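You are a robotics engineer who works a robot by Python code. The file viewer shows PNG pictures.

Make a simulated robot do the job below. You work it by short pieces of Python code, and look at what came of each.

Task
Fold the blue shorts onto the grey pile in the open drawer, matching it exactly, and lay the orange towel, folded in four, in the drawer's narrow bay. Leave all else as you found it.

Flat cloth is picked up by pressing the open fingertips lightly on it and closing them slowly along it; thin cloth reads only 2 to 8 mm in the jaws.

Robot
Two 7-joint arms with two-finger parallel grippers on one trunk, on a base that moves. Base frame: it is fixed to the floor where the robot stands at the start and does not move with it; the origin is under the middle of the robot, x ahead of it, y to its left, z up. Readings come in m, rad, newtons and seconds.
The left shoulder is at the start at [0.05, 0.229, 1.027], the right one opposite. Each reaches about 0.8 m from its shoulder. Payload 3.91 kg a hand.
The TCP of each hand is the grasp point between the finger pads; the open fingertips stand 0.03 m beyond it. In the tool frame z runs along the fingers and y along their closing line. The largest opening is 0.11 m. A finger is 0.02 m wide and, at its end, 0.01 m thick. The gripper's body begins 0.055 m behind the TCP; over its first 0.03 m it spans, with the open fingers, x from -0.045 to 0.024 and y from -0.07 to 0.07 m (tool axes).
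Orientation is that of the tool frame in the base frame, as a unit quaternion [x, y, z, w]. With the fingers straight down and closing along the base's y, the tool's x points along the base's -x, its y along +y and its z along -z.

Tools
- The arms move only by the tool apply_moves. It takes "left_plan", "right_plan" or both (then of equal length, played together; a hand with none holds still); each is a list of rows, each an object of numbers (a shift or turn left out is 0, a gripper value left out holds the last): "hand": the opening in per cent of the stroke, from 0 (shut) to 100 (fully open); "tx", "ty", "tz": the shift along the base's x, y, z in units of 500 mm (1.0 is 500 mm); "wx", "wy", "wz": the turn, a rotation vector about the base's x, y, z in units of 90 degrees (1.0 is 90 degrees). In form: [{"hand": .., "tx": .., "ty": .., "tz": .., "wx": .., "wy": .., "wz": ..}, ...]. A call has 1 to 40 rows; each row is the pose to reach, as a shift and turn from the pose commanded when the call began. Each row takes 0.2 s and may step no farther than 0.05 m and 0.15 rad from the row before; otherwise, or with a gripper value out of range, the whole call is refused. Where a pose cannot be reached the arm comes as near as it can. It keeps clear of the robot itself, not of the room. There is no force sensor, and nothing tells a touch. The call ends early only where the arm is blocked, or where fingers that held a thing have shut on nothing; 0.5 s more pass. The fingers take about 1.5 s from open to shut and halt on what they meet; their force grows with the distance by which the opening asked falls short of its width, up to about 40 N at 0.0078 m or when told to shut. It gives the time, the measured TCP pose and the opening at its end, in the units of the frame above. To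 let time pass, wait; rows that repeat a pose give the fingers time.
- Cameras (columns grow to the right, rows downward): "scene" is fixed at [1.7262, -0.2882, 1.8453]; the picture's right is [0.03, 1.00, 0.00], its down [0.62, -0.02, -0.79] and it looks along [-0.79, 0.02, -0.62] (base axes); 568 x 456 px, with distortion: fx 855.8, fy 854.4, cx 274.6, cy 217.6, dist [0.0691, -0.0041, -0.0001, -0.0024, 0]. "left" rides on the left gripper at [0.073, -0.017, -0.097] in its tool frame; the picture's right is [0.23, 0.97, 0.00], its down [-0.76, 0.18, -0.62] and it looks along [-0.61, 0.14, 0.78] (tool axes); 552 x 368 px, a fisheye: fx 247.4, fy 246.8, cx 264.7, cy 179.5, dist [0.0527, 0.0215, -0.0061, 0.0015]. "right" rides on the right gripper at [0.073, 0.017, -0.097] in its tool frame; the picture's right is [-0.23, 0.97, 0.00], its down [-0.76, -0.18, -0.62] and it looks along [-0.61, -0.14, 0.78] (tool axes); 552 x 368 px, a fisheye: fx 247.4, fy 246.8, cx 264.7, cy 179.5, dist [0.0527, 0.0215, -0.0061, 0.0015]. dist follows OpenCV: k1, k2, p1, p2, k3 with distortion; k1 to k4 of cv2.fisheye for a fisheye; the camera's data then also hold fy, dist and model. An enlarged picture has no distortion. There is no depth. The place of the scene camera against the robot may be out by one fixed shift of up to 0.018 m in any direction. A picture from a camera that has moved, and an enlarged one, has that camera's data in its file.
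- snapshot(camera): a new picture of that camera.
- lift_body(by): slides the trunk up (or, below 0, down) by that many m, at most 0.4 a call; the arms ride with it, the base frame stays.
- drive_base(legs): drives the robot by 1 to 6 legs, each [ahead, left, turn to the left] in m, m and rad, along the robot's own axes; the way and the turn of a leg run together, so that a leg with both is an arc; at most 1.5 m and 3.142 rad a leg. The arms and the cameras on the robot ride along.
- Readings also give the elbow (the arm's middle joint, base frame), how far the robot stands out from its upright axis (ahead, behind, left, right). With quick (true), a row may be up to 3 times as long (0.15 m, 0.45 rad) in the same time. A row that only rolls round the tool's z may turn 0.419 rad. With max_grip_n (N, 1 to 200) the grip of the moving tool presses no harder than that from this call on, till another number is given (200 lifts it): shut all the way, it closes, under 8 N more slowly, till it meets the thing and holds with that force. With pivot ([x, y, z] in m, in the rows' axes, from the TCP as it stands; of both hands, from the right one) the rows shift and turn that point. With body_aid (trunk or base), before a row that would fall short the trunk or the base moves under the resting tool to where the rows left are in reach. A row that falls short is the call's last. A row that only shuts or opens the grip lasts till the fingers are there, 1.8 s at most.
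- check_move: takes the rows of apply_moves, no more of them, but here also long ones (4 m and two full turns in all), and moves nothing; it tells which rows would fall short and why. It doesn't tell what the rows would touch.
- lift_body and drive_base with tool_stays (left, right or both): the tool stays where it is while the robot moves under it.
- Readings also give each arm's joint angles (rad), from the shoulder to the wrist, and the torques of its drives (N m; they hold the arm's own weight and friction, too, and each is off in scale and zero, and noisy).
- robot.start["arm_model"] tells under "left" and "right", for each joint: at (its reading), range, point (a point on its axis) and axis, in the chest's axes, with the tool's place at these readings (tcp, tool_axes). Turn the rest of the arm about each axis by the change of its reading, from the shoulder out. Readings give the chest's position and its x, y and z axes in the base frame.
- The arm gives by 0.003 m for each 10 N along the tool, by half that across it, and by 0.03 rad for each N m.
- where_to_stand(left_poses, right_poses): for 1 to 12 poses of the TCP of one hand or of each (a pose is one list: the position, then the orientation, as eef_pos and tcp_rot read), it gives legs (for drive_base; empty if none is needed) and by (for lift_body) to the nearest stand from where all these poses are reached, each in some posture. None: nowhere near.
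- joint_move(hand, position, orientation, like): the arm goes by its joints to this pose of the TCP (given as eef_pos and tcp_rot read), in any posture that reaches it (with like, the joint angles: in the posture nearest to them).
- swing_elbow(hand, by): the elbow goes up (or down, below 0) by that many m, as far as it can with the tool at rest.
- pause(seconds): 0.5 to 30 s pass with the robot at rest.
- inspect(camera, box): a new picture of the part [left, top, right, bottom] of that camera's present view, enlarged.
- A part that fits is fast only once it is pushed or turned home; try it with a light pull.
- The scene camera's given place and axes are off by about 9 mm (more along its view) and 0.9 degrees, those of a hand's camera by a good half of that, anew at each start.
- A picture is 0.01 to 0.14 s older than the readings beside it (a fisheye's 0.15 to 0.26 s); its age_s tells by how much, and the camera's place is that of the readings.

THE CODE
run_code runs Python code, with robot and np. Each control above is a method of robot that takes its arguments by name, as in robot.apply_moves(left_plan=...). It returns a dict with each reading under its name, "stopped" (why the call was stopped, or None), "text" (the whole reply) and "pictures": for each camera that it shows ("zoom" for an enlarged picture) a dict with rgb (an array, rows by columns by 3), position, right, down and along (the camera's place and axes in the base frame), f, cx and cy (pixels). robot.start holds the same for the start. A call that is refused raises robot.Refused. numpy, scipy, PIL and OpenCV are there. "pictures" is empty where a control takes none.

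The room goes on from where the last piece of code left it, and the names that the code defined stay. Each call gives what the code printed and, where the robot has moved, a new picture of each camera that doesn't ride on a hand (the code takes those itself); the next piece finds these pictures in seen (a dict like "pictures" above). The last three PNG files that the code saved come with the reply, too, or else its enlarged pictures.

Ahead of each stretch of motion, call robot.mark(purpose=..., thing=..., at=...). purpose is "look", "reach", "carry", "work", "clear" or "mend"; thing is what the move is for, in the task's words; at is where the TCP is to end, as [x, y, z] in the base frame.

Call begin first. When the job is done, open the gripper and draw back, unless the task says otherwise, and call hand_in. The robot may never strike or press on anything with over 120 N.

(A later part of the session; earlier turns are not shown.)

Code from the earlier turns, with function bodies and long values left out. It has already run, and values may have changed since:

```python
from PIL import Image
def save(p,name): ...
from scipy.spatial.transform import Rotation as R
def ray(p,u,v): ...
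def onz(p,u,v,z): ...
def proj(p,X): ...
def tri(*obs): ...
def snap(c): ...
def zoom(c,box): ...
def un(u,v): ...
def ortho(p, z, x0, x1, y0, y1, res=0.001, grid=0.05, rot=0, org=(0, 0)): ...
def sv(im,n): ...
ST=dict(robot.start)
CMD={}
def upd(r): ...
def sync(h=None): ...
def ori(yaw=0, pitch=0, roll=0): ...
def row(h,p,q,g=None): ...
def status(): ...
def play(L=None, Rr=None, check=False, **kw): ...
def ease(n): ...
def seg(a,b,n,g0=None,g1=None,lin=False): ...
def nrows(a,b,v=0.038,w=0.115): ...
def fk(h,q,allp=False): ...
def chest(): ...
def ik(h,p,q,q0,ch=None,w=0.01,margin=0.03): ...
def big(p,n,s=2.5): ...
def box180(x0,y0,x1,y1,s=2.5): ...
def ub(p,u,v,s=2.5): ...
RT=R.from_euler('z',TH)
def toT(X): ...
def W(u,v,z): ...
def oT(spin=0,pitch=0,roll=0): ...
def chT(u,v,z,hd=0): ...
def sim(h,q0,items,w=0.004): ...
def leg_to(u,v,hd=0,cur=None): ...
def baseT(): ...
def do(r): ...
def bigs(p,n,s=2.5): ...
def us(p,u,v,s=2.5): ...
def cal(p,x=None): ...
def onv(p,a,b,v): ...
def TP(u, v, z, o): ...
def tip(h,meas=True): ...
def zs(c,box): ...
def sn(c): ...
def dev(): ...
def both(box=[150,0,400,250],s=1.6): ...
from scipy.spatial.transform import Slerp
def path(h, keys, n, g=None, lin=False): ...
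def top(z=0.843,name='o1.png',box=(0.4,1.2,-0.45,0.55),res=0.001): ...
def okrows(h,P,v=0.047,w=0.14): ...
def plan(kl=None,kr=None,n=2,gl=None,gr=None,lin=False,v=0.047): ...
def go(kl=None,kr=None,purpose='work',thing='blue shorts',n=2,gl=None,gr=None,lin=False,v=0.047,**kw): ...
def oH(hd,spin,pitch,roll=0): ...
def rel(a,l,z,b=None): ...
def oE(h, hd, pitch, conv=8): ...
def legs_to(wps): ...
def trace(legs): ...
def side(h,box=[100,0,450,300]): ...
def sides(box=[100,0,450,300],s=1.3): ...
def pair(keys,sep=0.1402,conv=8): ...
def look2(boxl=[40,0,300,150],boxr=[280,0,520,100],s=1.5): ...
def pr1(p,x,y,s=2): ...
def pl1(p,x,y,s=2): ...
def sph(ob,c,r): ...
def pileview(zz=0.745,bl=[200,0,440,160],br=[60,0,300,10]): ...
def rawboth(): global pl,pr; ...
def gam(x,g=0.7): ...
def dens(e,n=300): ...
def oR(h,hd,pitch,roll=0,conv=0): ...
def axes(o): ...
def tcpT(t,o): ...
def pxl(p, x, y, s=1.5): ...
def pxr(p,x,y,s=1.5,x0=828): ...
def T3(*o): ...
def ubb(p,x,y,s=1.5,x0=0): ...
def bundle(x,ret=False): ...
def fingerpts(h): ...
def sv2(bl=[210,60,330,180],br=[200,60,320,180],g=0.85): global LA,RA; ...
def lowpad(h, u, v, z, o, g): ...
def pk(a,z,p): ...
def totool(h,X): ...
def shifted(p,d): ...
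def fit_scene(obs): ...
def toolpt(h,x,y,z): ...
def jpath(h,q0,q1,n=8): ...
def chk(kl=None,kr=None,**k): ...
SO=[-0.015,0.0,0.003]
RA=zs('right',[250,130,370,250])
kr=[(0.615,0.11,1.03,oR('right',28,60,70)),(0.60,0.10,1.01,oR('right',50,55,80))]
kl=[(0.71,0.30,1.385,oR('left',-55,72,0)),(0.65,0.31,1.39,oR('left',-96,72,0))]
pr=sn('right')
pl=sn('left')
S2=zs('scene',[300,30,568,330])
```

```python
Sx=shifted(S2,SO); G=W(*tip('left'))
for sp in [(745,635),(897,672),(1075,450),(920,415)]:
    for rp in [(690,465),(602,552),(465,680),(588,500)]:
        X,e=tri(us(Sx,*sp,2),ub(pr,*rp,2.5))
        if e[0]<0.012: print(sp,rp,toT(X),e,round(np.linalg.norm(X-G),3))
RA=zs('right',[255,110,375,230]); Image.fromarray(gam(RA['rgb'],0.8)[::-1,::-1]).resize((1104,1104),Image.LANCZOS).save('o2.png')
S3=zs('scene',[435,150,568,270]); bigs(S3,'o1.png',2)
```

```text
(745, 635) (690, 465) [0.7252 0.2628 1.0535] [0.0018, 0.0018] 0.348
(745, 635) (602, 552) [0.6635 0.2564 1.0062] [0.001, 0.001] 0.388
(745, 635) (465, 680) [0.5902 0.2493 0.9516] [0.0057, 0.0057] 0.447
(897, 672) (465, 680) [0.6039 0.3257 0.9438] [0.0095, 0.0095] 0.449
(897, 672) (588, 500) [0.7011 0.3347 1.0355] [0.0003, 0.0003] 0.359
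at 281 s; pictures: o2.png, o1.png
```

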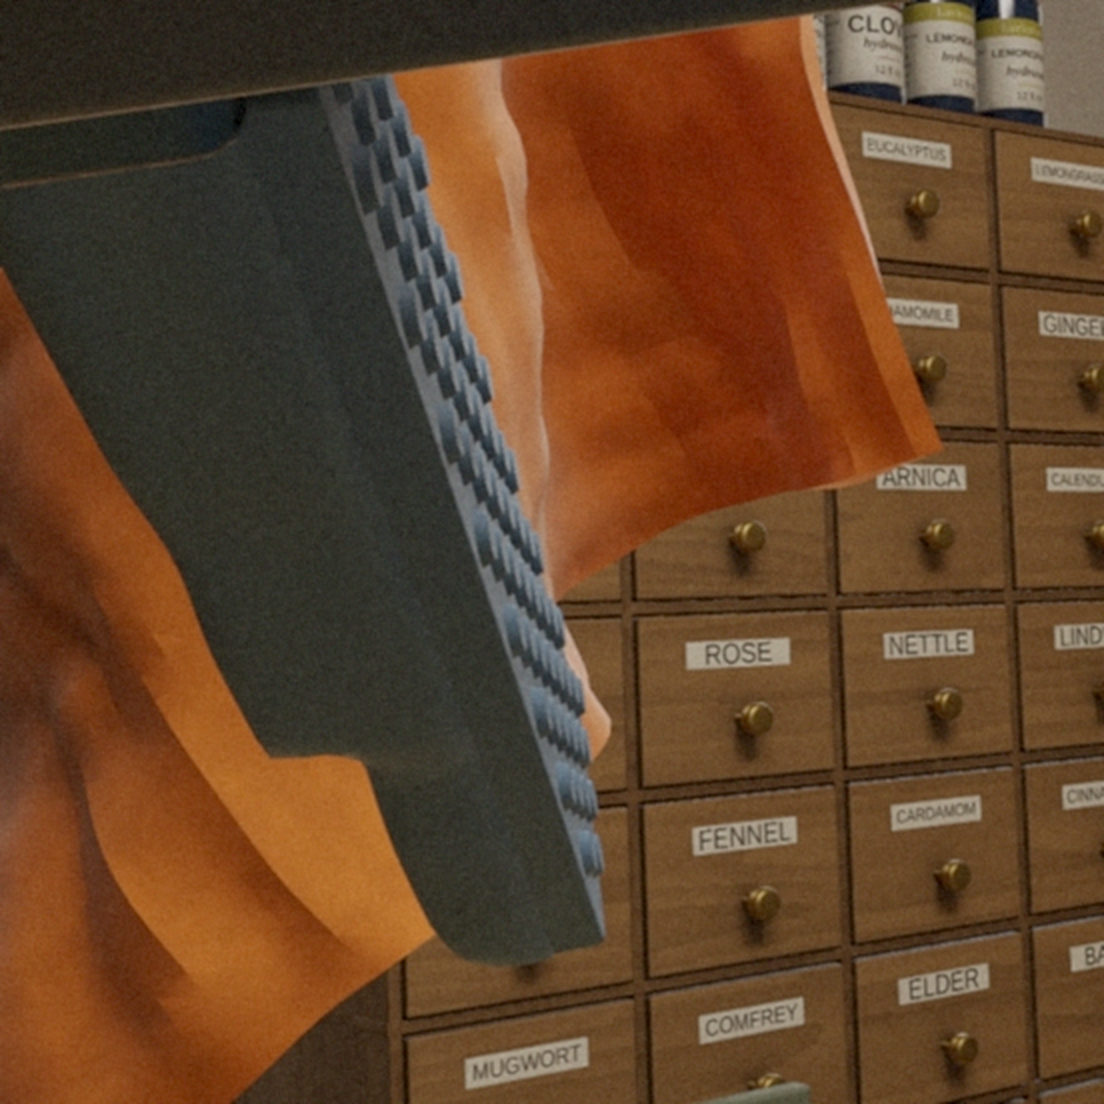

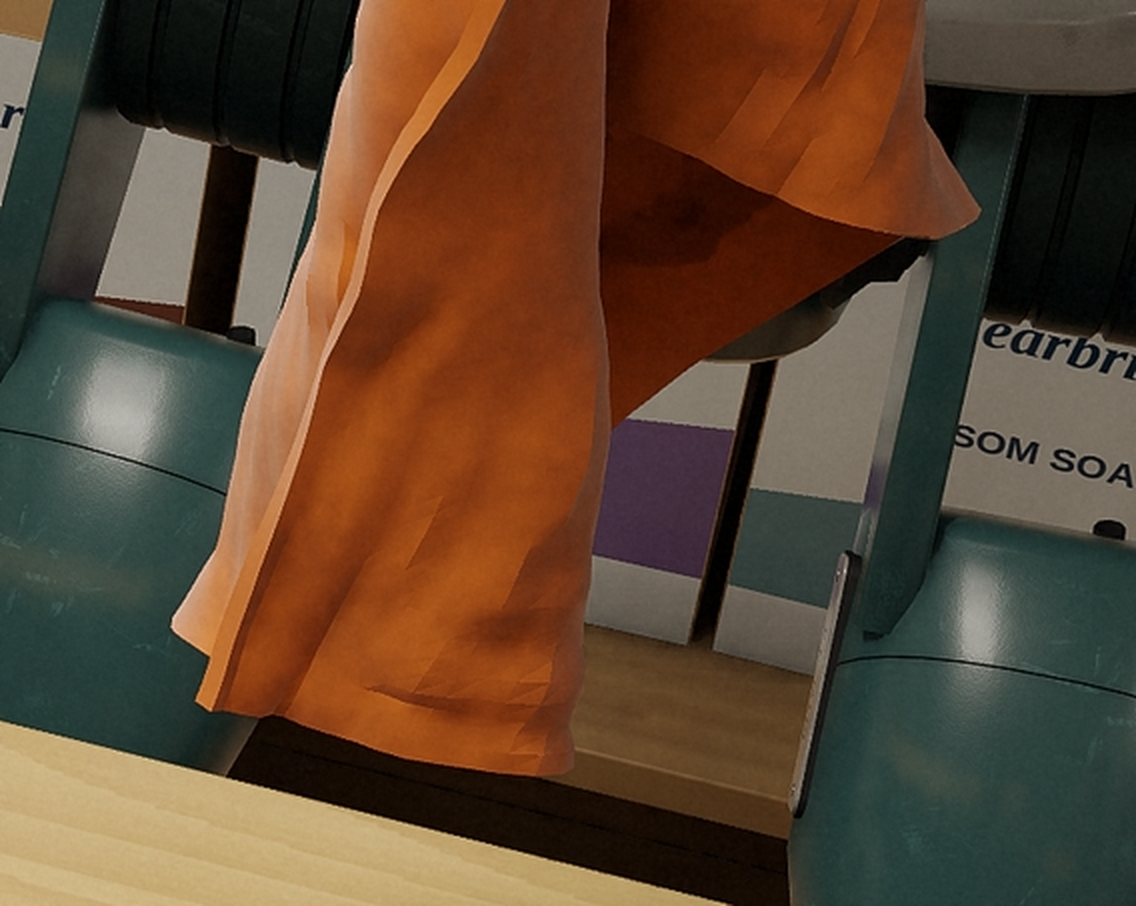

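```python
ims=[]
for k in range(6):
    p=zs('scene',[435,150,568,270]); ims.append(p['rgb'][:, :400]); 
sv(np.concatenate([np.concatenate(ims[:3],1),np.concatenate(ims[3:],1)],0),'o1.png')
for hd,pt in [(85,62),(95,62),(100,55)]:
    sim('right',ST['right_joint angles'],[(chest(),tcpT(x[:3],x[3]),x[3]) for x in [(0.68,0.16,1.09,oR('right',hd-10,pt,85)),(0.715,0.29,1.065,oR('right',hd,pt,88))]])
```

```text
right (0.673, 0.134, 1.104) [ 1.709  0.976 -1.657  1.555  2.528 -0.874 -1.148] 0.0 0.0 elb [ 0.37 -0.17  1.18]
right (0.713, 0.264, 1.079) [ 1.625  0.557 -1.631  1.237  2.57  -0.904 -1.198] 0.0 0.0 elb [ 0.45 -0.08  1.17]
right (0.678, 0.134, 1.104) [ 1.667  0.885 -1.609  1.375  2.608 -1.095 -1.317] 0.0 0.0 elb [ 0.39 -0.16  1.18]
right (0.717, 0.264, 1.079) [ 1.603  0.448 -1.6    1.008  2.635 -1.159 -1.369] 0.0 0.0 elb [ 0.47 -0.05  1.17]
right (0.68, 0.135, 1.107) [ 1.733  0.808 -1.651  1.283  2.552 -1.231 -1.316] 0.0 0.0 elb [ 0.4  -0.14  1.19]
right (0.719, 0.266, 1.082) [ 1.656  0.355 -1.636  0.874  2.581 -1.307 -1.385] 0.0 0.0 elb [ 0.48 -0.02  1.18]
at 281 s; pictures: o1.png
```

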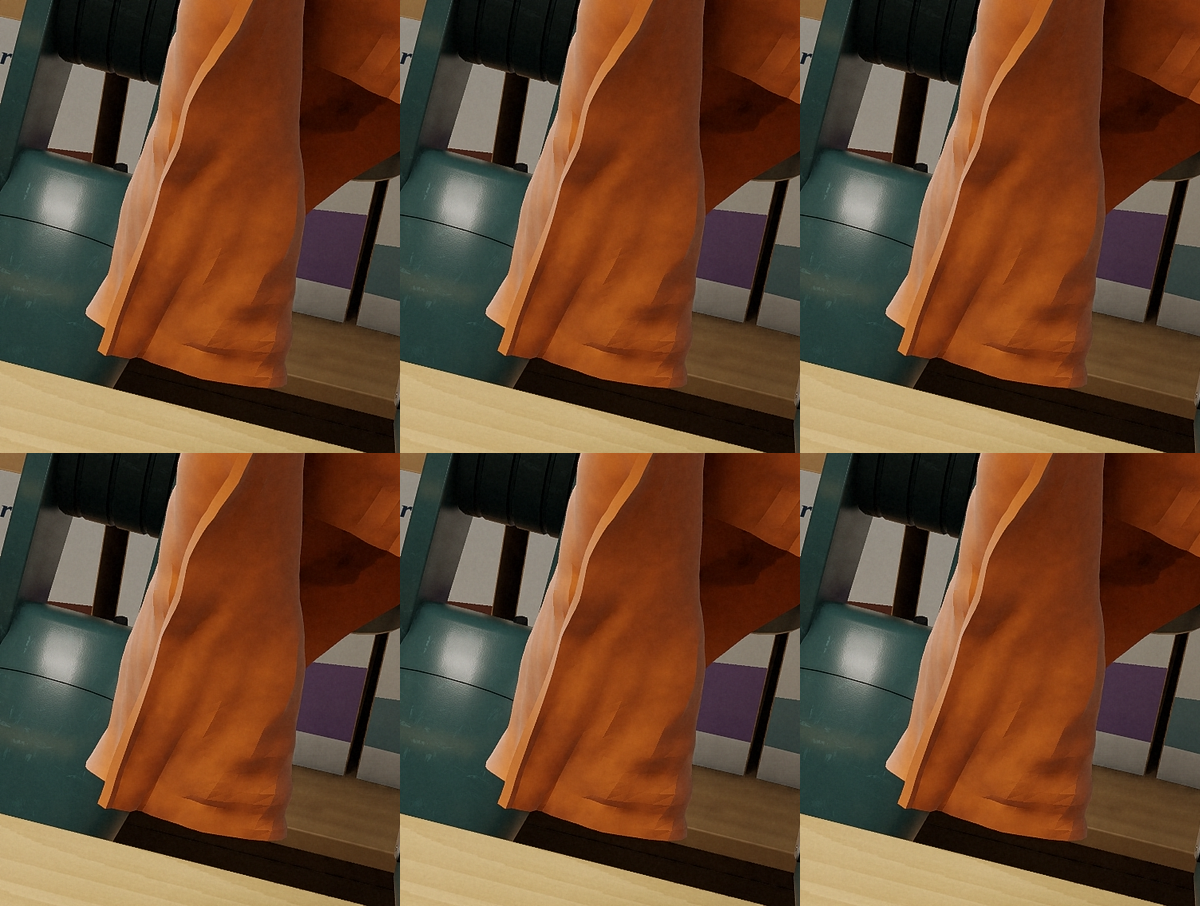

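```python
oG=oR('right',92,65,88); print(axes(oG))
r=go(kr=[(0.665,0.13,1.06,oR('right',70,58,84)),(0.722,0.195,1.09,oG)],purpose='reach',thing='orange towel',n=8,gr=50)
status()
RA=zs('right',[215,70,375,230]); Image.fromarray(gam(RA['rgb'],0.8)[::-1,::-1]).resize((1104,1104),Image.LANCZOS).save('o2.png')
S3=zs('scene',[385,140,535,290]); bigs(S3,'o1.png',2)
```

```text
{'x': [0.05, -0.42, -0.91], 'y': [-1.0, -0.05, -0.03], 'z': [-0.03, 0.91, -0.42]}
left [0.7329 0.061  1.3994] cmd [0.733  0.0602 1.3993] rot err 0.002 gap 0.0028 q [1.929, 0.326, -1.047, 0.796, 2.449, -1.491, -2.37] elbow [0.657, 0.3888, 1.2701]
right [ 0.7315 -0.1233  1.1028] cmd [ 0.7317 -0.1242  1.1027] rot err 0.007 gap 0.0551 q [1.55, 0.611, -1.417, 0.981, 2.566, -1.33, -1.367] elbow [0.3739, -0.2549, 1.153]
base [0.2376, 0.2242, -0.392] chest [0.2348, 0.2275, 1.1555] out [0.65, 0.3, 0.38, 0.45] t 283.6
at 284 s; pictures: scene, o2.png, o1.png
```

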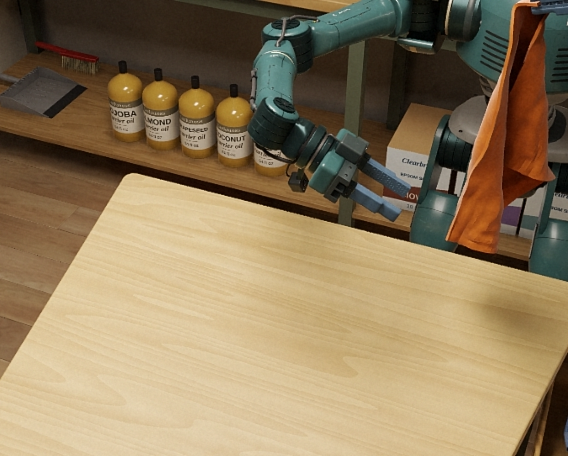

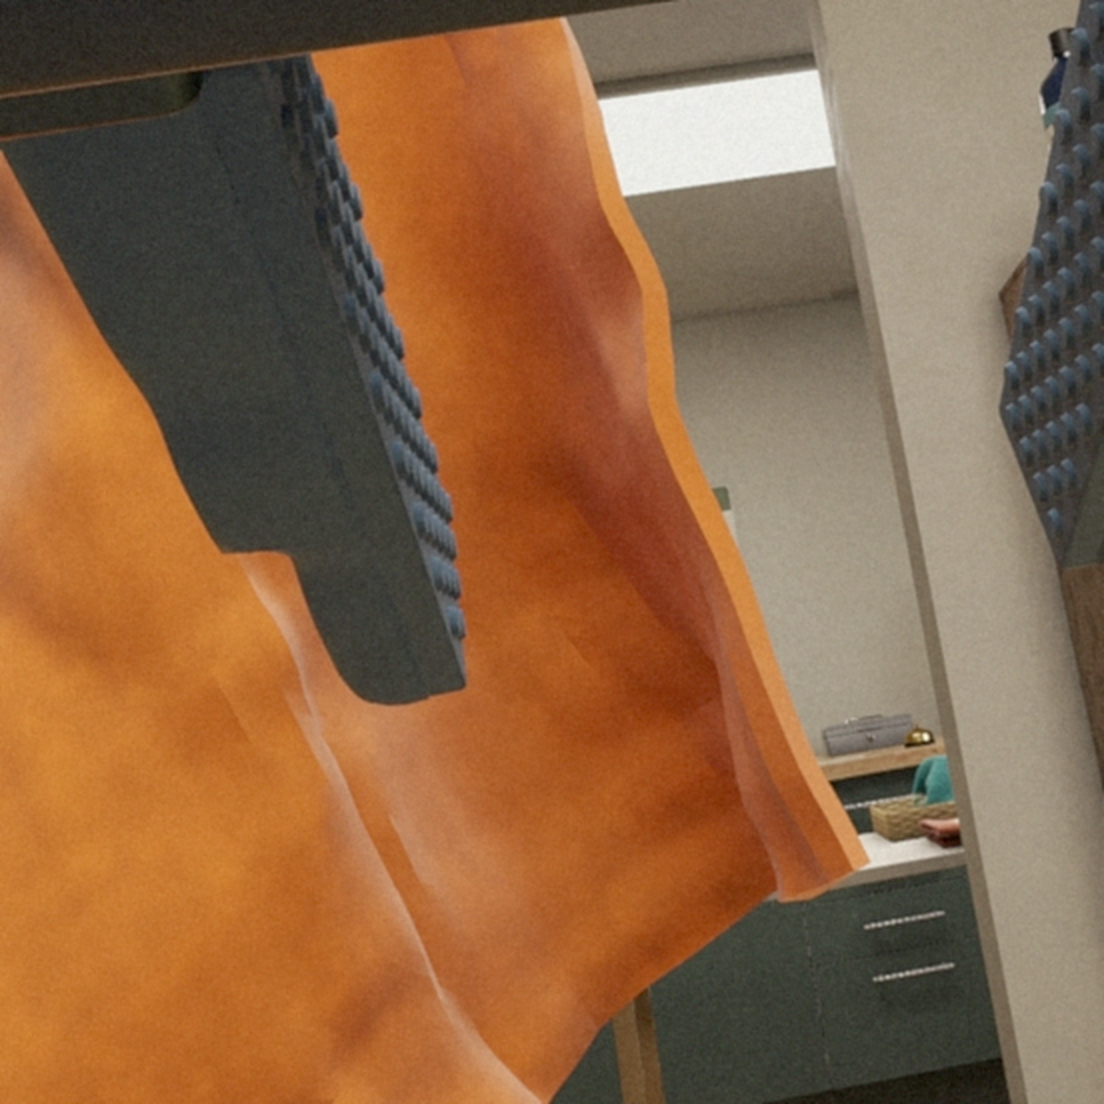

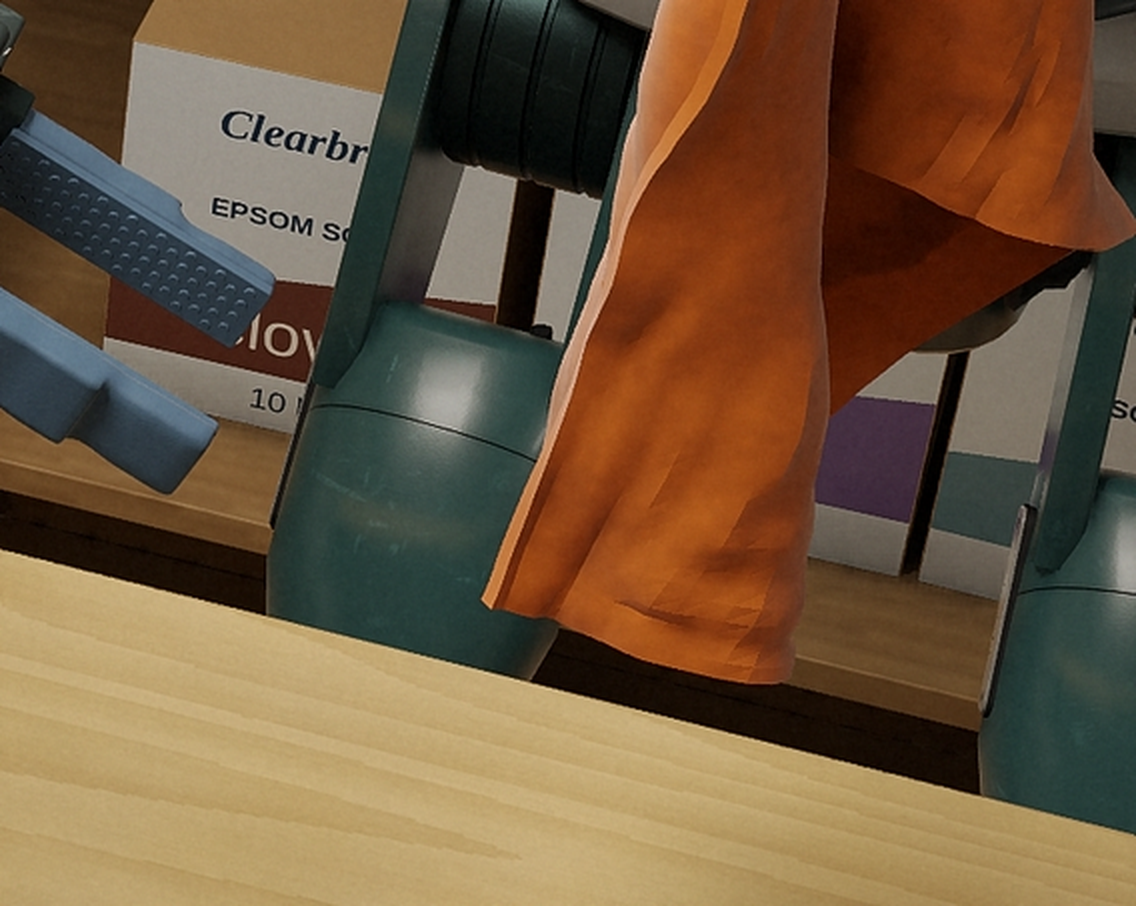

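```python
g=ST['right_finger_gap']
dS,e=fit_scene([(S3,us(S3,254,313,2)[1:],toolpt('right',0,g/2,0.03))]); print(dS,e)
Sx=shifted(S3,dS); G=W(*tip('left'))
X,e=tri(us(Sx,487,603,2),ub(RA,860,868,2)); print(toT(X),e,totool('right',X),np.linalg.norm(X-G)); C3=X
for px in [(800,760),(745,620),(690,470)]:
    b=min((tri(ub(RA,*px,2),us(Sx,*y,2)) for y in dens(np.array([(487,603),(520,520),(560,425),(580,350),(610,270),(640,190)],float))),key=lambda t:sum(t[1])); print(toT(b[0]),totool('right',b[0]),b[1])
for px in [(560,618),(620,645),(700,675)]:
    b=min((tri(ub(RA,*y,2),us(Sx,*px,2)) for y in dens(np.array([(860,868),(790,900),(700,950),(610,1020),(550,1095)],float))),key=lambda t:sum(t[1])); print(toT(b[0]),totool('right',b[0]),b[1])
```

```text
[-8.06519728e-04  9.42157329e-05  1.05399192e-05] 0.024195591840585066
[0.734  0.2663 1.0544] [0.0035, 0.0035] [ 0.0032366  -0.01551673  0.10852818] 0.3489849667168398
[0.7264 0.2695 1.0722] [-0.01462891 -0.00864776  0.10417721] [0.0, 0.0]
[0.7222 0.2734 1.0926] [-0.03496201 -0.00539231  0.0992318 ] [0.0, 0.0]
[0.7179 0.2756 1.1159] [-0.05720428 -0.00188036  0.09150085] [0.0, 0.0]
[0.7345 0.2835 1.0536] [-0.00327179 -0.01694953  0.12443817] [0.0021, 0.0021]
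[0.7361 0.2986 1.0517] [-0.00782556 -0.01933586  0.13883813] [0.0026, 0.0026]
[0.7375 0.3182 1.0497] [-0.01418943 -0.02182699  0.15735178] [0.0026, 0.0026]
at 284 s; pictures: none, as the robot has not moved
```

```python
tgt=toT(toolpt('right',-0.026,-0.012,0.136)); oG2=oR('right',92,74,86); d=np.array(axes(oG2)['z']); print(tgt)
r=go(kr=[(*(tgt-0.055*d),oG2),(*tgt,oG2)],purpose='reach',thing='orange towel',n=8,gr=[50,45,30])
RA=zs('right',[215,70,375,230]); Image.fromarray(gam(RA['rgb'],0.8)[::-1,::-1]).resize((1104,1104),Image.LANCZOS).save('o2.png')
S3=zs('scene',[385,140,535,290]); bigs(S3,'o1.png',2); status()
```

```text
[0.7279 0.3033 1.0691]
left [0.733  0.061  1.3992] cmd [0.733  0.0602 1.3993] rot err 0.002 gap 0.0028 q [1.923, 0.33, -1.047, 0.81, 2.449, -1.485, -2.37] elbow [0.658, 0.3901, 1.2698]
right [ 0.7787 -0.0276  1.077 ] cmd [ 0.7784 -0.0281  1.0774] rot err 0.010 gap 0.0329 q [1.335, 0.4, -1.154, 0.967, 2.409, -1.182, -1.365] elbow [0.417, -0.2099, 1.0981]
base [0.2377, 0.2242, -0.392] chest [0.235, 0.2275, 1.1578] out [0.66, 0.3, 0.39, 0.4] t 286.2
at 286 s; pictures: scene, o2.png, o1.png
```

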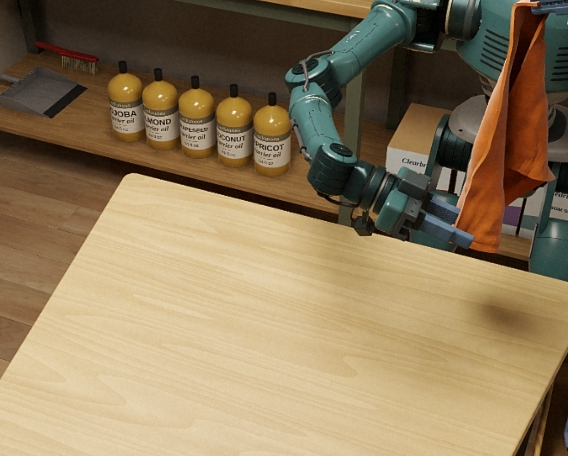

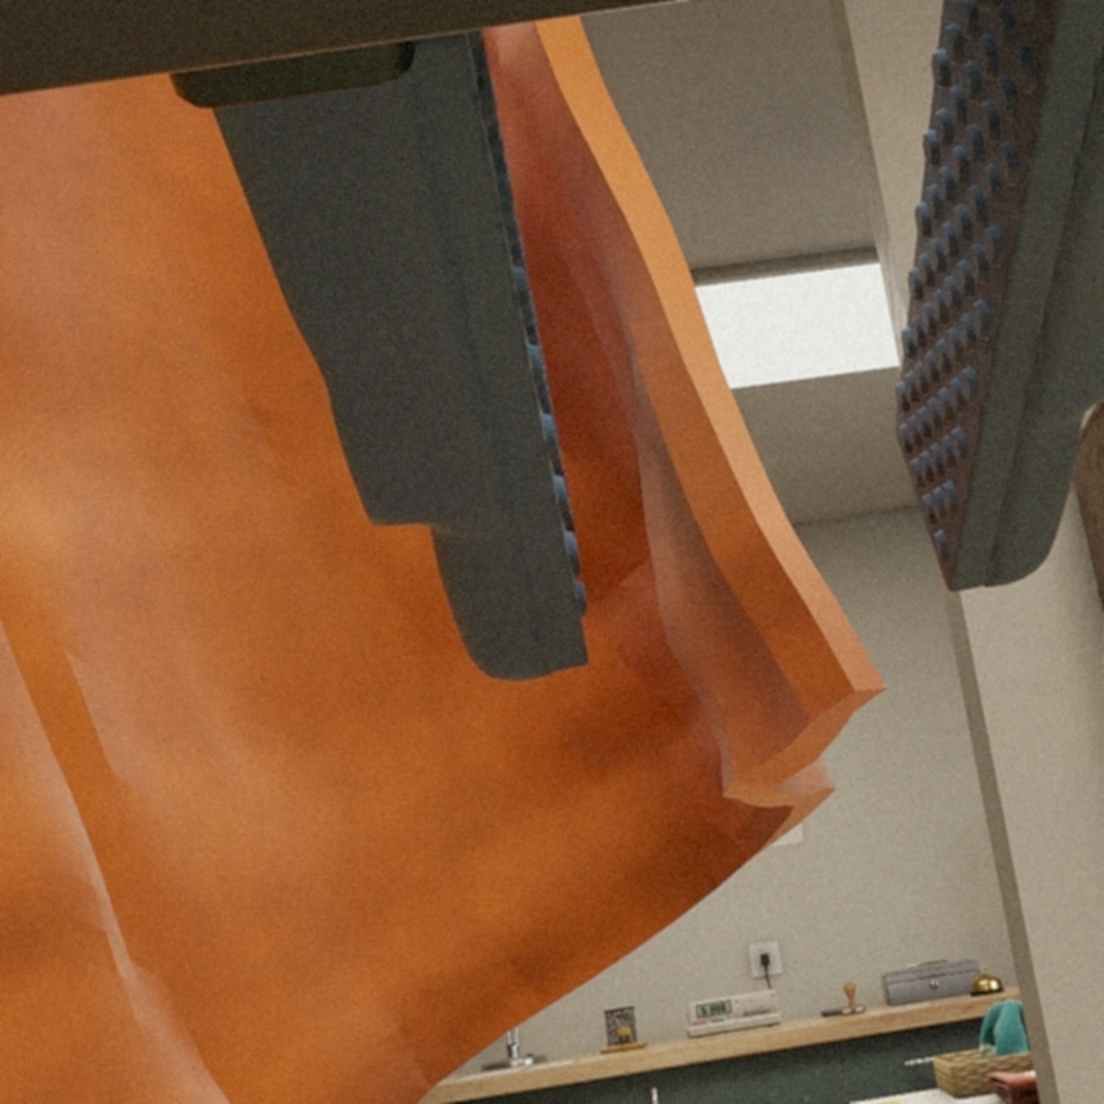

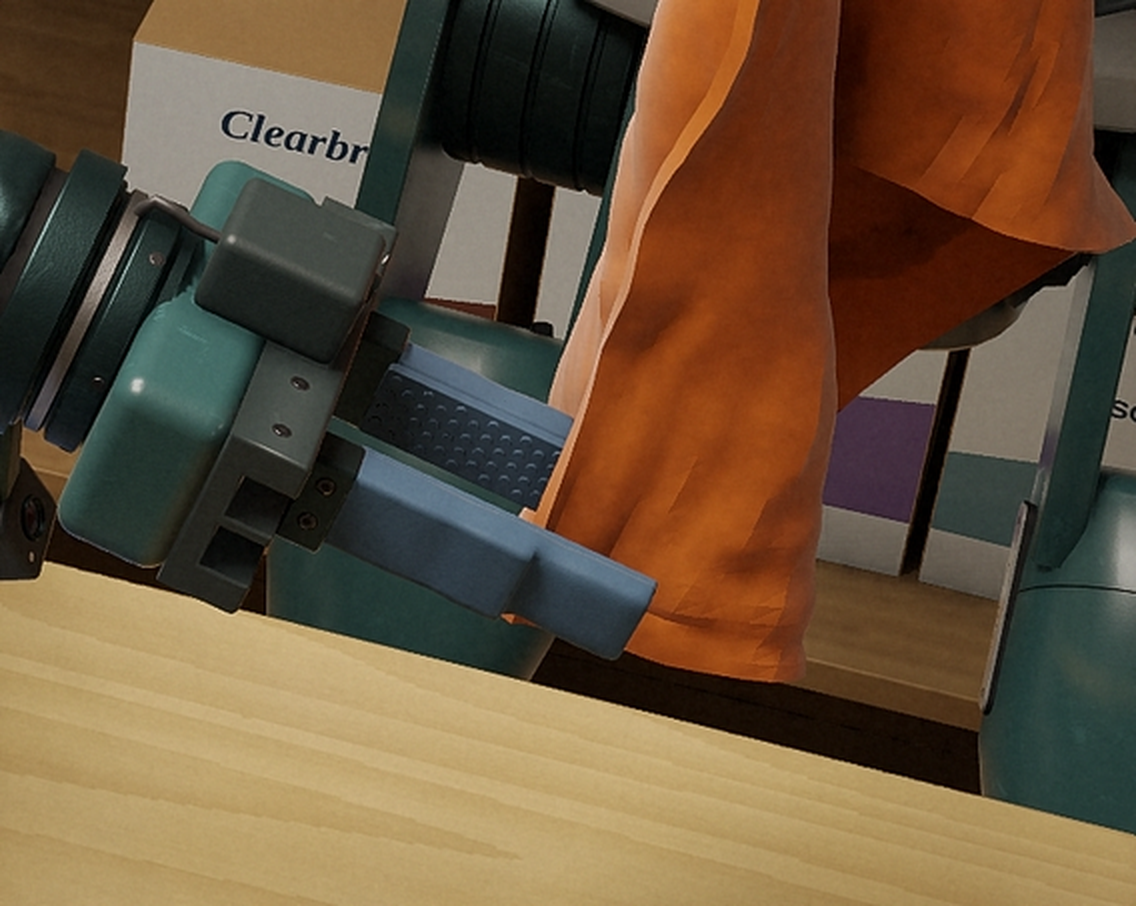

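```python
p,q=CMD['right']
robot.mark(purpose='reach',thing='orange towel',at=[float(x) for x in p])
r=play(None,[(p,q,18),(p,q,6),(p,q,0),(p,q,0)])
print(ST['right_finger_gap'],ST['left_finger_gap'], np.linalg.norm(tip('left')-tip('right')))
def oS(th,inp=10,out=0):
    # left hand holding the long edge sideways. th: sheet direction from straight down (+ = sheet extends forward, deg);
    # inp: fingers turned into the sheet; out: fingers tilted toward the sheet's far/upper face normal (negative = toward underside)
    s=np.array([np.sin(np.radians(th)),0,-np.cos(np.radians(th))]); e=np.array([0,-1.,0])
    z=e*np.cos(np.radians(inp))+s*np.sin(np.radians(inp)); x=-s*np.cos(np.radians(inp))+e*np.sin(np.radians(inp)); y=np.cross(z,x)
    return RT*R.from_matrix(np.stack([x,y,z],1))*R.from_euler('x',-out,degrees=True)
print(axes(oS(0)),axes(oS(90,15,20)),axes(CMD['left'][1]))
qL=ST['left_joint angles']; qR=ST['right_joint angles']; ch=chest()
print('spread')
qL=sim('left',qL,[(ch,tcpT(t,o),o) for t,o in [((0.66,0.36,1.33),oS(-45,5)),((0.66,0.41,1.26),oS(0,8))]])
qR=sim('right',qR,[(ch,tcpT(t,o),o) for t,o in [((0.70,0.15,1.12),oR('right',60,45,55)),((0.66,0.08,1.245),oE('right',0,25,0))]])
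ch=chT(0.10,0.20,1.158)
K=[(0.46,1.15,0),(0.46,1.02,0),(0.55,1.03,-20),(0.62,0.99,-10),(0.55,0.93,40),(0.47,0.87,80)]
sim('left',qL,[(ch,tcpT((u,0.31,z),oS(th,12,max(th,0)/4)),oS(th,12,max(th,0)/4)) for u,z,th in K])
sim('right',qR,[(ch,tcpT((u+0.015*np.sin(np.radians(th)),-0.02,z-0.015),oE('right',0,15+th*0.6,0)),oE('right',0,15+th*0.6,0)) for u,z,th in K])
```

```text
0.0032 0.0028 0.3299786356720689
{'x': [0.0, -0.17, 0.98], 'y': [-1.0, 0.0, 0.0], 'z': [0.0, -0.98, -0.17]} {'x': [-0.97, -0.26, 0.0], 'y': [-0.09, 0.33, -0.94], 'z': [0.24, -0.91, -0.34]} {'x': [0.99, -0.1, -0.0], 'y': [-0.03, -0.31, 0.95], 'z': [-0.1, -0.95, -0.31]}
spread
left (0.662, 0.39, 1.332) [ 1.353  0.128 -0.023  1.171  1.711 -1.685 -2.972] 0.0001 0.001 elb [0.48 0.57 1.11]
left (0.66, 0.44, 1.264) [ 1.1    0.384 -0.111  1.793  1.571 -1.491 -2.972] 0.0594 0.545 elb [0.45 0.64 1.04]
right (0.689, 0.132, 1.141) [ 1.609  0.862 -1.251  1.561  1.853 -1.177 -0.959] 0.0 0.0 elb [ 0.39 -0.15  1.17]
right (0.647, 0.08, 1.272) [ 2.101  0.689 -1.408  1.455  1.619 -1.799 -0.794] 0.0 0.0 elb [ 0.39 -0.11  1.29]
left (0.46, 0.339, 1.156) [ 0.754  0.123  0.272  2.286  1.753 -1.977 -2.972] 0.0474 0.288 elb [0.37 0.47 0.95]
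left (0.46, 0.339, 1.026) [ 0.479  0.186  0.188  2.4    1.627 -1.977 -2.972] 0.088 0.534 elb [0.31 0.49 0.9 ]
left (0.552, 0.339, 1.036) [ 0.571  0.158  0.151  1.976  1.571 -1.919 -2.972] 0.0663 0.481 elb [0.33 0.48 0.91]
left (0.621, 0.339, 0.996) [ 1.352  0.85  -1.624  1.342 -0.198  1.07  -1.56 ] 0.0 0.0 elb [0.36 0.65 1.11]
left (0.55, 0.339, 0.938) [ 1.11   1.016 -1.487  1.646 -0.389  0.875 -2.402] 0.0 0.0 elb [0.31 0.68 1.08]
left (0.466, 0.338, 0.881) [ 0.676  1.185 -1.243  1.988 -0.709  0.557 -2.972] 0.0 0.0 elb [0.24 0.71 1.06]
right (0.452, -0.02, 1.164) [ 2.077  1.031 -1.414  2.186  1.891 -1.792 -0.37 ] 0.0 0.0 elb [ 0.3  -0.28  1.25]
right (0.452, -0.02, 1.034) [ 1.826  1.127 -1.597  2.395  1.545 -1.551 -0.302] 0.0 0.0 elb [ 0.3 -0.3  1.2]
right (0.543, -0.02, 1.045) [ 1.788  0.899 -1.595  1.886  1.701 -1.638 -0.581] 0.0 0.0 elb [ 0.35 -0.26  1.2 ]
right (0.613, -0.02, 1.005) [ 1.704  0.806 -1.644  1.69   1.544 -1.483 -0.684] 0.0 0.0 elb [ 0.38 -0.24  1.19]
right (0.541, -0.02, 0.938) [ 1.435  1.09  -1.709  2.318  0.669 -1.256 -0.161] 0.0 0.0 elb [ 0.31 -0.29  1.13]
right (0.458, -0.02, 0.869) [ 0.992  1.111 -1.996  2.445 -0.49  -1.416  0.29 ] 0.0 0.0 elb [ 0.27 -0.3   1.07]
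at 288 s; pictures: scene
```

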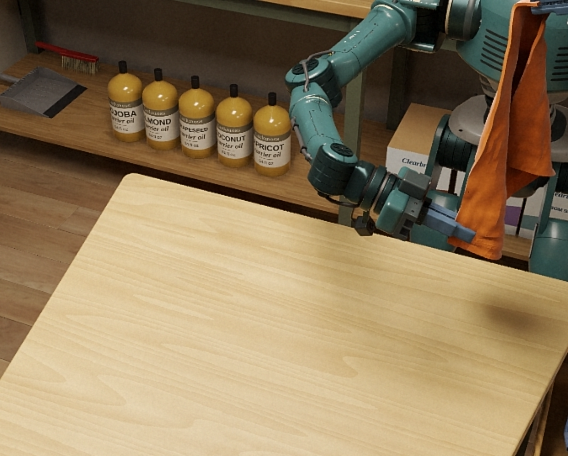

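```python
def tips(P): return np.array([toT(x[0]+0.03*x[1].apply([0,0,1])) for x in P])
L0=tip('left',False); R0=tip('right',False)
kl=[];kr=[]
oL0=CMD['left'][1]; oR0=CMD['right'][1]; oL1=oS(-62,6,8); oR1=oE('right',0,18,-5)
sl=Slerp([0,1],R.concatenate([oL0,oL1])); sr=Slerp([0,1],R.concatenate([oR0,oR1]))
d0=(R0-L0)/np.linalg.norm(R0-L0); d1=np.array([0,-1,-0.045]); d1/=np.linalg.norm(d1)
for s_ in np.linspace(0,1,6)[1:]:
    Lp=L0*(1-s_)+np.array([0.64,0.44,1.235])*s_
    a_=np.arccos(d0@d1); dd=(np.sin((1-s_)*a_)*d0+np.sin(s_*a_)*d1)/np.sin(a_)
    kl.append((*Lp,sl(s_))); kr.append((*(Lp+dd*0.324),sr(s_)))
print(np.round([k[:3] for k in kr],3))
PL,PR=plan(kl,kr,n=14); print(len(PL),np.linalg.norm(tips(PL)-tips(PR),axis=1).round(3))
r=go(kl,kr,purpose='work',thing='orange towel',n=14)
robot.pause(seconds=0.8)
status(); S2=zs('scene',[250,40,568,380]); bigs(S2,'o1.png',2); rawboth()
```

```text
[[0.72  0.234 1.06 ]
 [0.706 0.173 1.072]
 [0.687 0.129 1.107]
 [0.665 0.109 1.159]
 [0.64  0.116 1.22 ]]
14 [0.328 0.326 0.324 0.324 0.323 0.324 0.325 0.324 0.324 0.325 0.323 0.323
 0.324 0.324]
left [0.776  0.1845 1.2322] cmd [0.776  0.1844 1.2328] rot err 0.007 gap 0.0028 q [1.072, 0.48, -0.253, 1.262, 2.267, -1.578, -2.948] elbow [0.6561, 0.4501, 1.042]
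right [ 0.6277 -0.1326  1.2492] cmd [ 0.6278 -0.1337  1.2489] rot err 0.004 gap 0.0031 q [2.185, 0.576, -1.588, 1.454, 1.751, -1.817, -0.688] elbow [0.3382, -0.229, 1.3139]
base [0.2376, 0.2242, -0.392] chest [0.2349, 0.2273, 1.1579] out [0.63, 0.3, 0.43, 0.44] t 292.6
at 296 s; pictures: scene, o1.png, both.png
```

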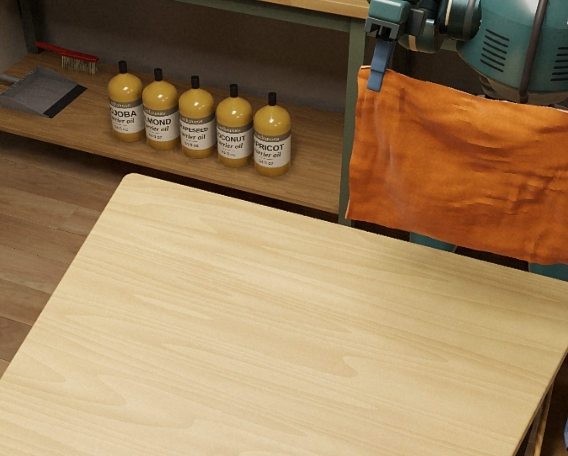

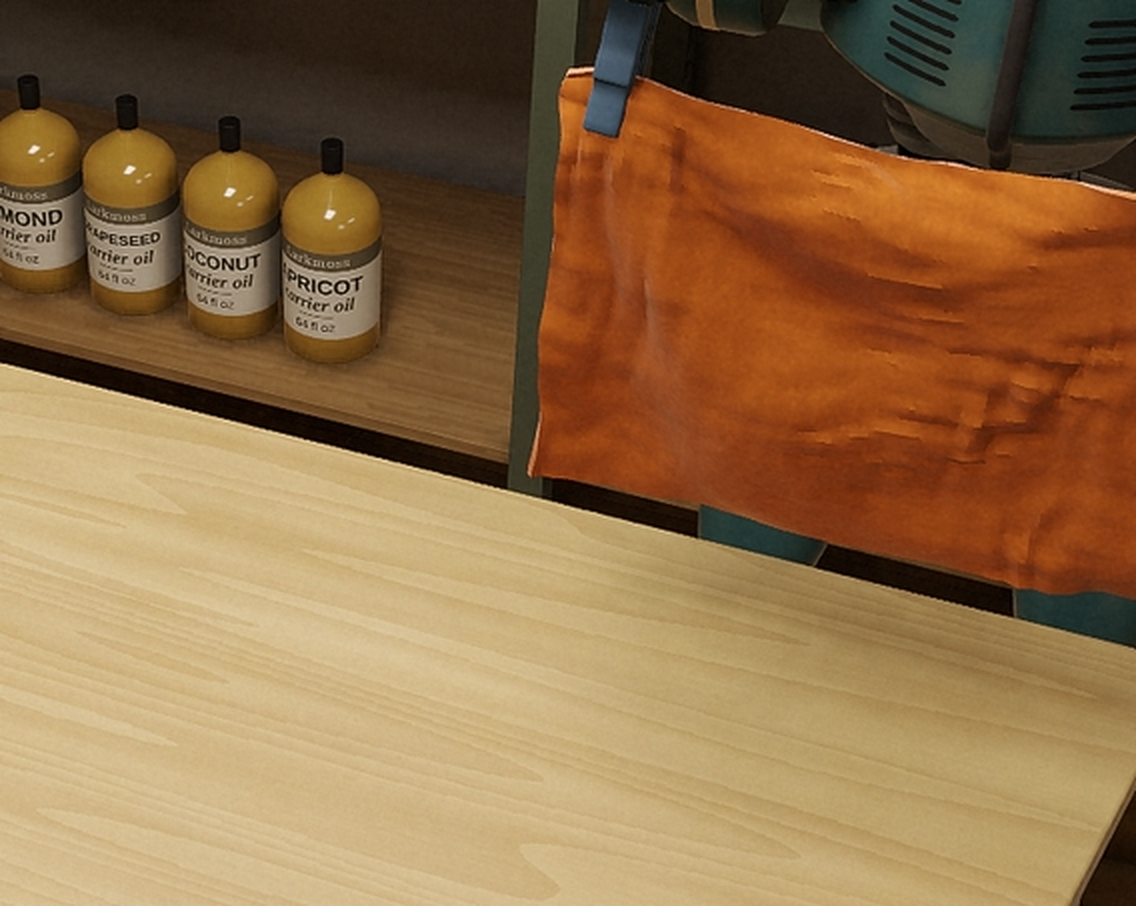

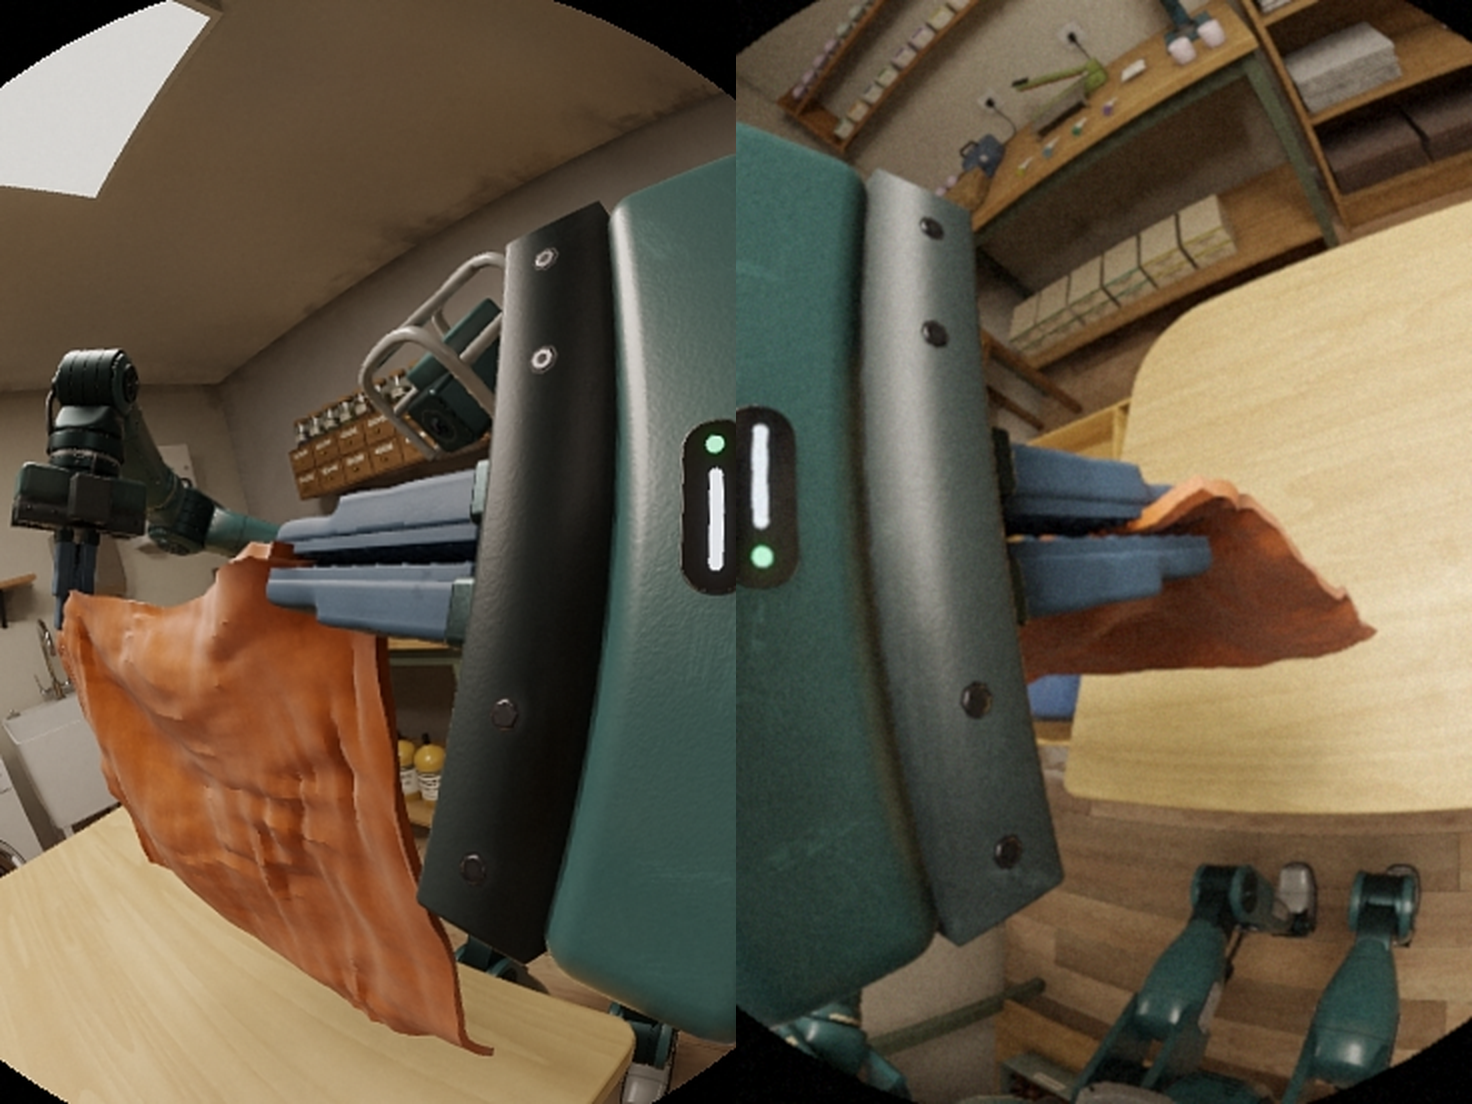

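```python
def rawl(x,y): return (pl,551-((y+0.5)/2-0.5),(x+0.5)/2-0.5)
def rawr(x,y): return (pr,(y+0.5)/2-0.5,367-((x-736+0.5)/2-0.5))
Sx=shifted(S2,[-0.008,0,0.002])
c4=tri(us(Sx,532,475,2),rawr(1375,632),rawl(152,862)); c3=tri(us(Sx,570,72,2),rawr(1137,528),rawl(72,592))
print(toT(c4[0]),c4[1],toT(c3[0]),c3[1],np.linalg.norm(c4[0]-c3[0]))
print(toT(onz(*rawl(493,1052),0.955)))
def hold(uE,zE,vL,thL,pR,out=8,sR=None,inp=6):
    # cloth edge line at (uE,zE); returns left and right keys
    oL_=oS(thL,inp,out); oR_=oE('right',0,pR,-5)
    sl=np.array([np.sin(np.radians(thL)),0,-np.cos(np.radians(thL))]); dr=(RT.inv()*oR_).apply([0,0,1])
    Lp=np.array([uE,vL,zE])+0.016*sl; Rp=np.array([uE,vL-0.327,zE])+0.032*dr
    return (*Lp,oL_),(*Rp,oR_)
print(hold(0.64,1.245,0.44,-62,18)[0][:3],tip('left'),hold(0.64,1.245,0.44,-62,18)[1][:3],tip('right'))
K=[hold(0.66,1.16,0.495,-68,10,15),hold(0.63,1.11,0.50,-68,15,20),hold(0.57,1.055,0.50,-68,20,25),hold(0.51,1.0,0.50,-70,10,30),hold(0.57,0.965,0.50,-75,-10,30),hold(0.62,0.92,0.50,-85,-22,30),hold(0.635,0.885,0.50,-90,-27,30)]
_=chk([k[0] for k in K],[k[1] for k in K],n=14)
sim('left',ST['left_joint angles'],[(chest(),tcpT(k[0][:3],k[0][3]),k[0][3]) for k in K])
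sim('right',ST['right_joint angles'],[(chest(),tcpT(k[1][:3],k[1][3]),k[1][3]) for k in K])
```

```text
[0.6357 0.0938 0.9777] [0.0038, 0.0047, 0.0067] [0.6234 0.1058 1.2508] [0.0111, 0.011, 0.0086] 0.27363870340286284
[0.6037 0.4425 0.955 ]
(np.float64(0.6258728385142572), np.float64(0.44), np.float64(1.237488454995426)) [0.6398 0.4402 1.2345] (np.float64(0.6498509149253302), np.float64(0.11021101623207492), np.float64(1.2146820013081974)) [0.6394 0.1172 1.2207]
left hand would fall short: row 12, 13, 14, 15, 16, 17, 18, 19, 20, 21, 22 (row 12: joint 6, 7 at its end (1 is at the shoulder); short by 0.021 m and 0.017 rad; the last pose is in reach with the trunk moved by -0.1 m; with body_aid the robot looks for a place from which the rows are in reach)
left (0.651, 0.524, 1.148) [ 0.898  0.362  0.052  1.105  2.157 -1.844 -2.972] 0.0 0.0 elb [0.42 0.64 0.99]
left (0.622, 0.528, 1.096) [ 0.735  0.249  0.243  1.186  2.099 -1.955 -2.972] 0.0 0.0 elb [0.39 0.61 0.95]
left (0.563, 0.527, 1.038) [ 0.471  0.197  0.312  1.383  2.186 -1.977 -2.972] 0.0027 0.019 elb [0.33 0.6  0.9 ]
left (0.503, 0.526, 0.981) [ 0.211  0.162  0.339  1.525  2.279 -1.977 -2.972] 0.0103 0.069 elb [0.26 0.59 0.86]
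left (0.561, 0.526, 0.947) [ 0.333  0.152  0.331  1.276  2.168 -1.977 -2.972] 0.0194 0.135 elb [0.3  0.58 0.88]
left (0.608, 0.526, 0.904) [ 0.436  0.143  0.355  0.998  2.04  -1.977 -2.972] 0.0244 0.162 elb [0.33 0.58 0.89]
left (0.622, 0.526, 0.87) [ 0.461  0.132  0.398  0.875  1.95  -1.977 -2.972] 0.0307 0.194 elb [0.33 0.58 0.89]
right (0.66, 0.168, 1.158) [ 2.013  0.438 -1.646  1.365  1.747 -1.728 -0.65 ] 0.0 0.0 elb [ 0.44 -0.04  1.28]
right (0.631, 0.173, 1.108) [ 1.968  0.538 -1.675  1.662  1.645 -1.605 -0.456] 0.0 0.0 elb [ 0.43 -0.07  1.26]
right (0.571, 0.173, 1.053) [ 1.921  0.644 -1.719  2.031  1.491 -1.525 -0.179] 0.0 0.0 elb [ 0.42 -0.1   1.24]
right (0.51, 0.173, 0.998) [ 1.837  0.664 -1.761  2.163  1.55  -1.507 -0.077] 0.0 0.0 elb [ 0.43 -0.1   1.22]
right (0.57, 0.173, 0.963) [ 1.681  0.533 -1.743  1.664  1.772 -1.602 -0.467] 0.0 0.0 elb [ 0.45 -0.07  1.18]
right (0.619, 0.173, 0.918) [ 1.549  0.346 -1.755  1.184  1.846 -1.711 -0.759] 0.0 0.0 elb [ 0.48 -0.02  1.15]
right (0.634, 0.173, 0.883) [ 1.467  0.233 -1.773  0.923  1.854 -1.752 -0.906] 0.0 0.0 elb [0.48 0.02 1.12]
at 296 s; pictures: scene
```

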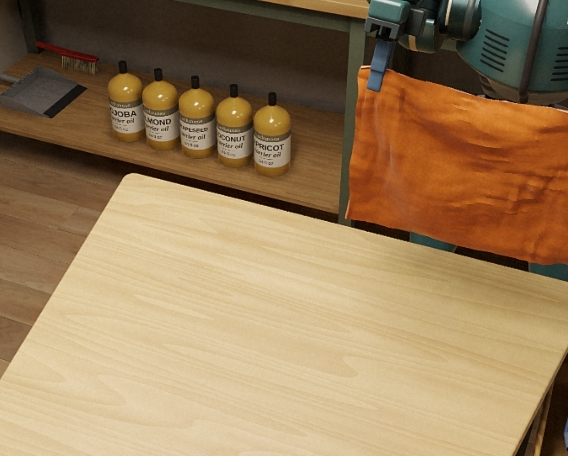

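```python
def tryK(K,seedL=None):
    _=chk([k[0] for k in K],[k[1] for k in K],n=14)
    sim('left',seedL or ST['left_joint angles'],[(chest(),tcpT(k[0][:3],k[0][3]),k[0][3]) for k in K])
for th,out,inp in [(-75,48,6),(-80,55,10)]:
    K=[hold(0.66,1.16,0.495,th,10,out-15,inp=inp),hold(0.63,1.11,0.50,th,15,out-5,inp=inp),hold(0.57,1.055,0.50,th,20,out,inp=inp),hold(0.51,1.0,0.50,th,10,out,inp=inp),hold(0.57,0.965,0.50,th-5,-10,out,inp=inp),hold(0.62,0.92,0.50,-88,-22,out,inp=inp),hold(0.635,0.885,0.50,-90,-27,out,inp=inp)]
    print(axes(K[2][0][3])); tryK(K,[1.7,0.7,-1.1,1.3,2.45,-1.4,-2.5])
```

```text
{'x': [0.96, -0.1, 0.26], 'y': [-0.1, 0.74, 0.67], 'z': [-0.26, -0.67, 0.7]}
left hand would fall short: row 14, 15, 16, 17, 18, 19, 20, 21, 22, 23 (row 14: joint 6, 7 at its end (1 is at the shoulder); short by 0.024 m and 0.017 rad; the last pose is in reach with the trunk moved by -0.15 m; with body_aid the robot looks for a place from which the rows are in reach)
left (0.651, 0.52, 1.141) [ 0.816  0.346 -0.048  1.052  2.486 -1.739 -2.972] 0.0 0.0 elb [0.41 0.63 0.97]
left (0.622, 0.522, 1.087) [ 0.65   0.205  0.134  1.087  2.471 -1.847 -2.972] 0.0 0.0 elb [0.38 0.6  0.93]
left (0.562, 0.52, 1.03) [ 0.413  0.123  0.223  1.249  2.498 -1.916 -2.972] 0.0 0.0 elb [0.32 0.57 0.88]
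left (0.502, 0.52, 0.975) [ 0.191  0.08   0.283  1.39   2.488 -1.977 -2.972] 0.0057 0.038 elb [0.26 0.56 0.86]
left (0.56, 0.52, 0.941) [ 0.32   0.076  0.3    1.127  2.391 -1.977 -2.972] 0.0148 0.102 elb [0.29 0.56 0.87]
left (0.607, 0.52, 0.897) [ 0.425  0.068  0.362  0.854  2.258 -1.977 -2.972] 0.0234 0.152 elb [0.32 0.56 0.88]
left (0.621, 0.52, 0.863) [ 0.445  0.057  0.426  0.755  2.165 -1.977 -2.972] 0.0347 0.216 elb [0.33 0.56 0.89]
{'x': [0.97, -0.17, 0.17], 'y': [0.04, 0.81, 0.59], 'z': [-0.24, -0.56, 0.79]}
left hand would fall short: row 20, 21, 22, 23, 24, 25, 26, 27, 28, 29, 30 (row 20: joint 6, 7 at its end (1 is at the shoulder); short by 0.018 m and 0.017 rad; the last pose is in reach with the trunk moved by -0.15 m; with body_aid the robot looks for a place from which the rows are in reach)
left (0.652, 0.518, 1.139) [ 0.813  0.392 -0.219  1.018  2.729 -1.695 -2.972] 0.0 0.0 elb [0.4  0.64 0.97]
left (0.622, 0.519, 1.085) [ 0.621  0.265 -0.049  1.075  2.715 -1.77  -2.972] 0.0 0.0 elb [0.37 0.61 0.93]
left (0.561, 0.517, 1.029) [ 0.371  0.186  0.056  1.243  2.709 -1.83  -2.972] 0.0 0.0 elb [0.31 0.59 0.88]
left (0.501, 0.517, 0.974) [ 0.179  0.116  0.16   1.325  2.64  -1.958 -2.972] 0.0 0.0 elb [0.25 0.57 0.86]
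left (0.559, 0.517, 0.939) [ 0.323  0.102  0.177  1.032  2.56  -1.977 -2.972] 0.008 0.055 elb [0.3  0.56 0.87]
left (0.608, 0.517, 0.895) [ 0.431  0.084  0.241  0.779  2.44  -1.977 -2.972] 0.0254 0.164 elb [0.33 0.56 0.89]
left (0.622, 0.517, 0.86) [ 0.45   0.071  0.306  0.673  2.352 -1.977 -2.972] 0.0374 0.23 elb [0.33 0.56 0.89]
at 296 s; pictures: scene
```

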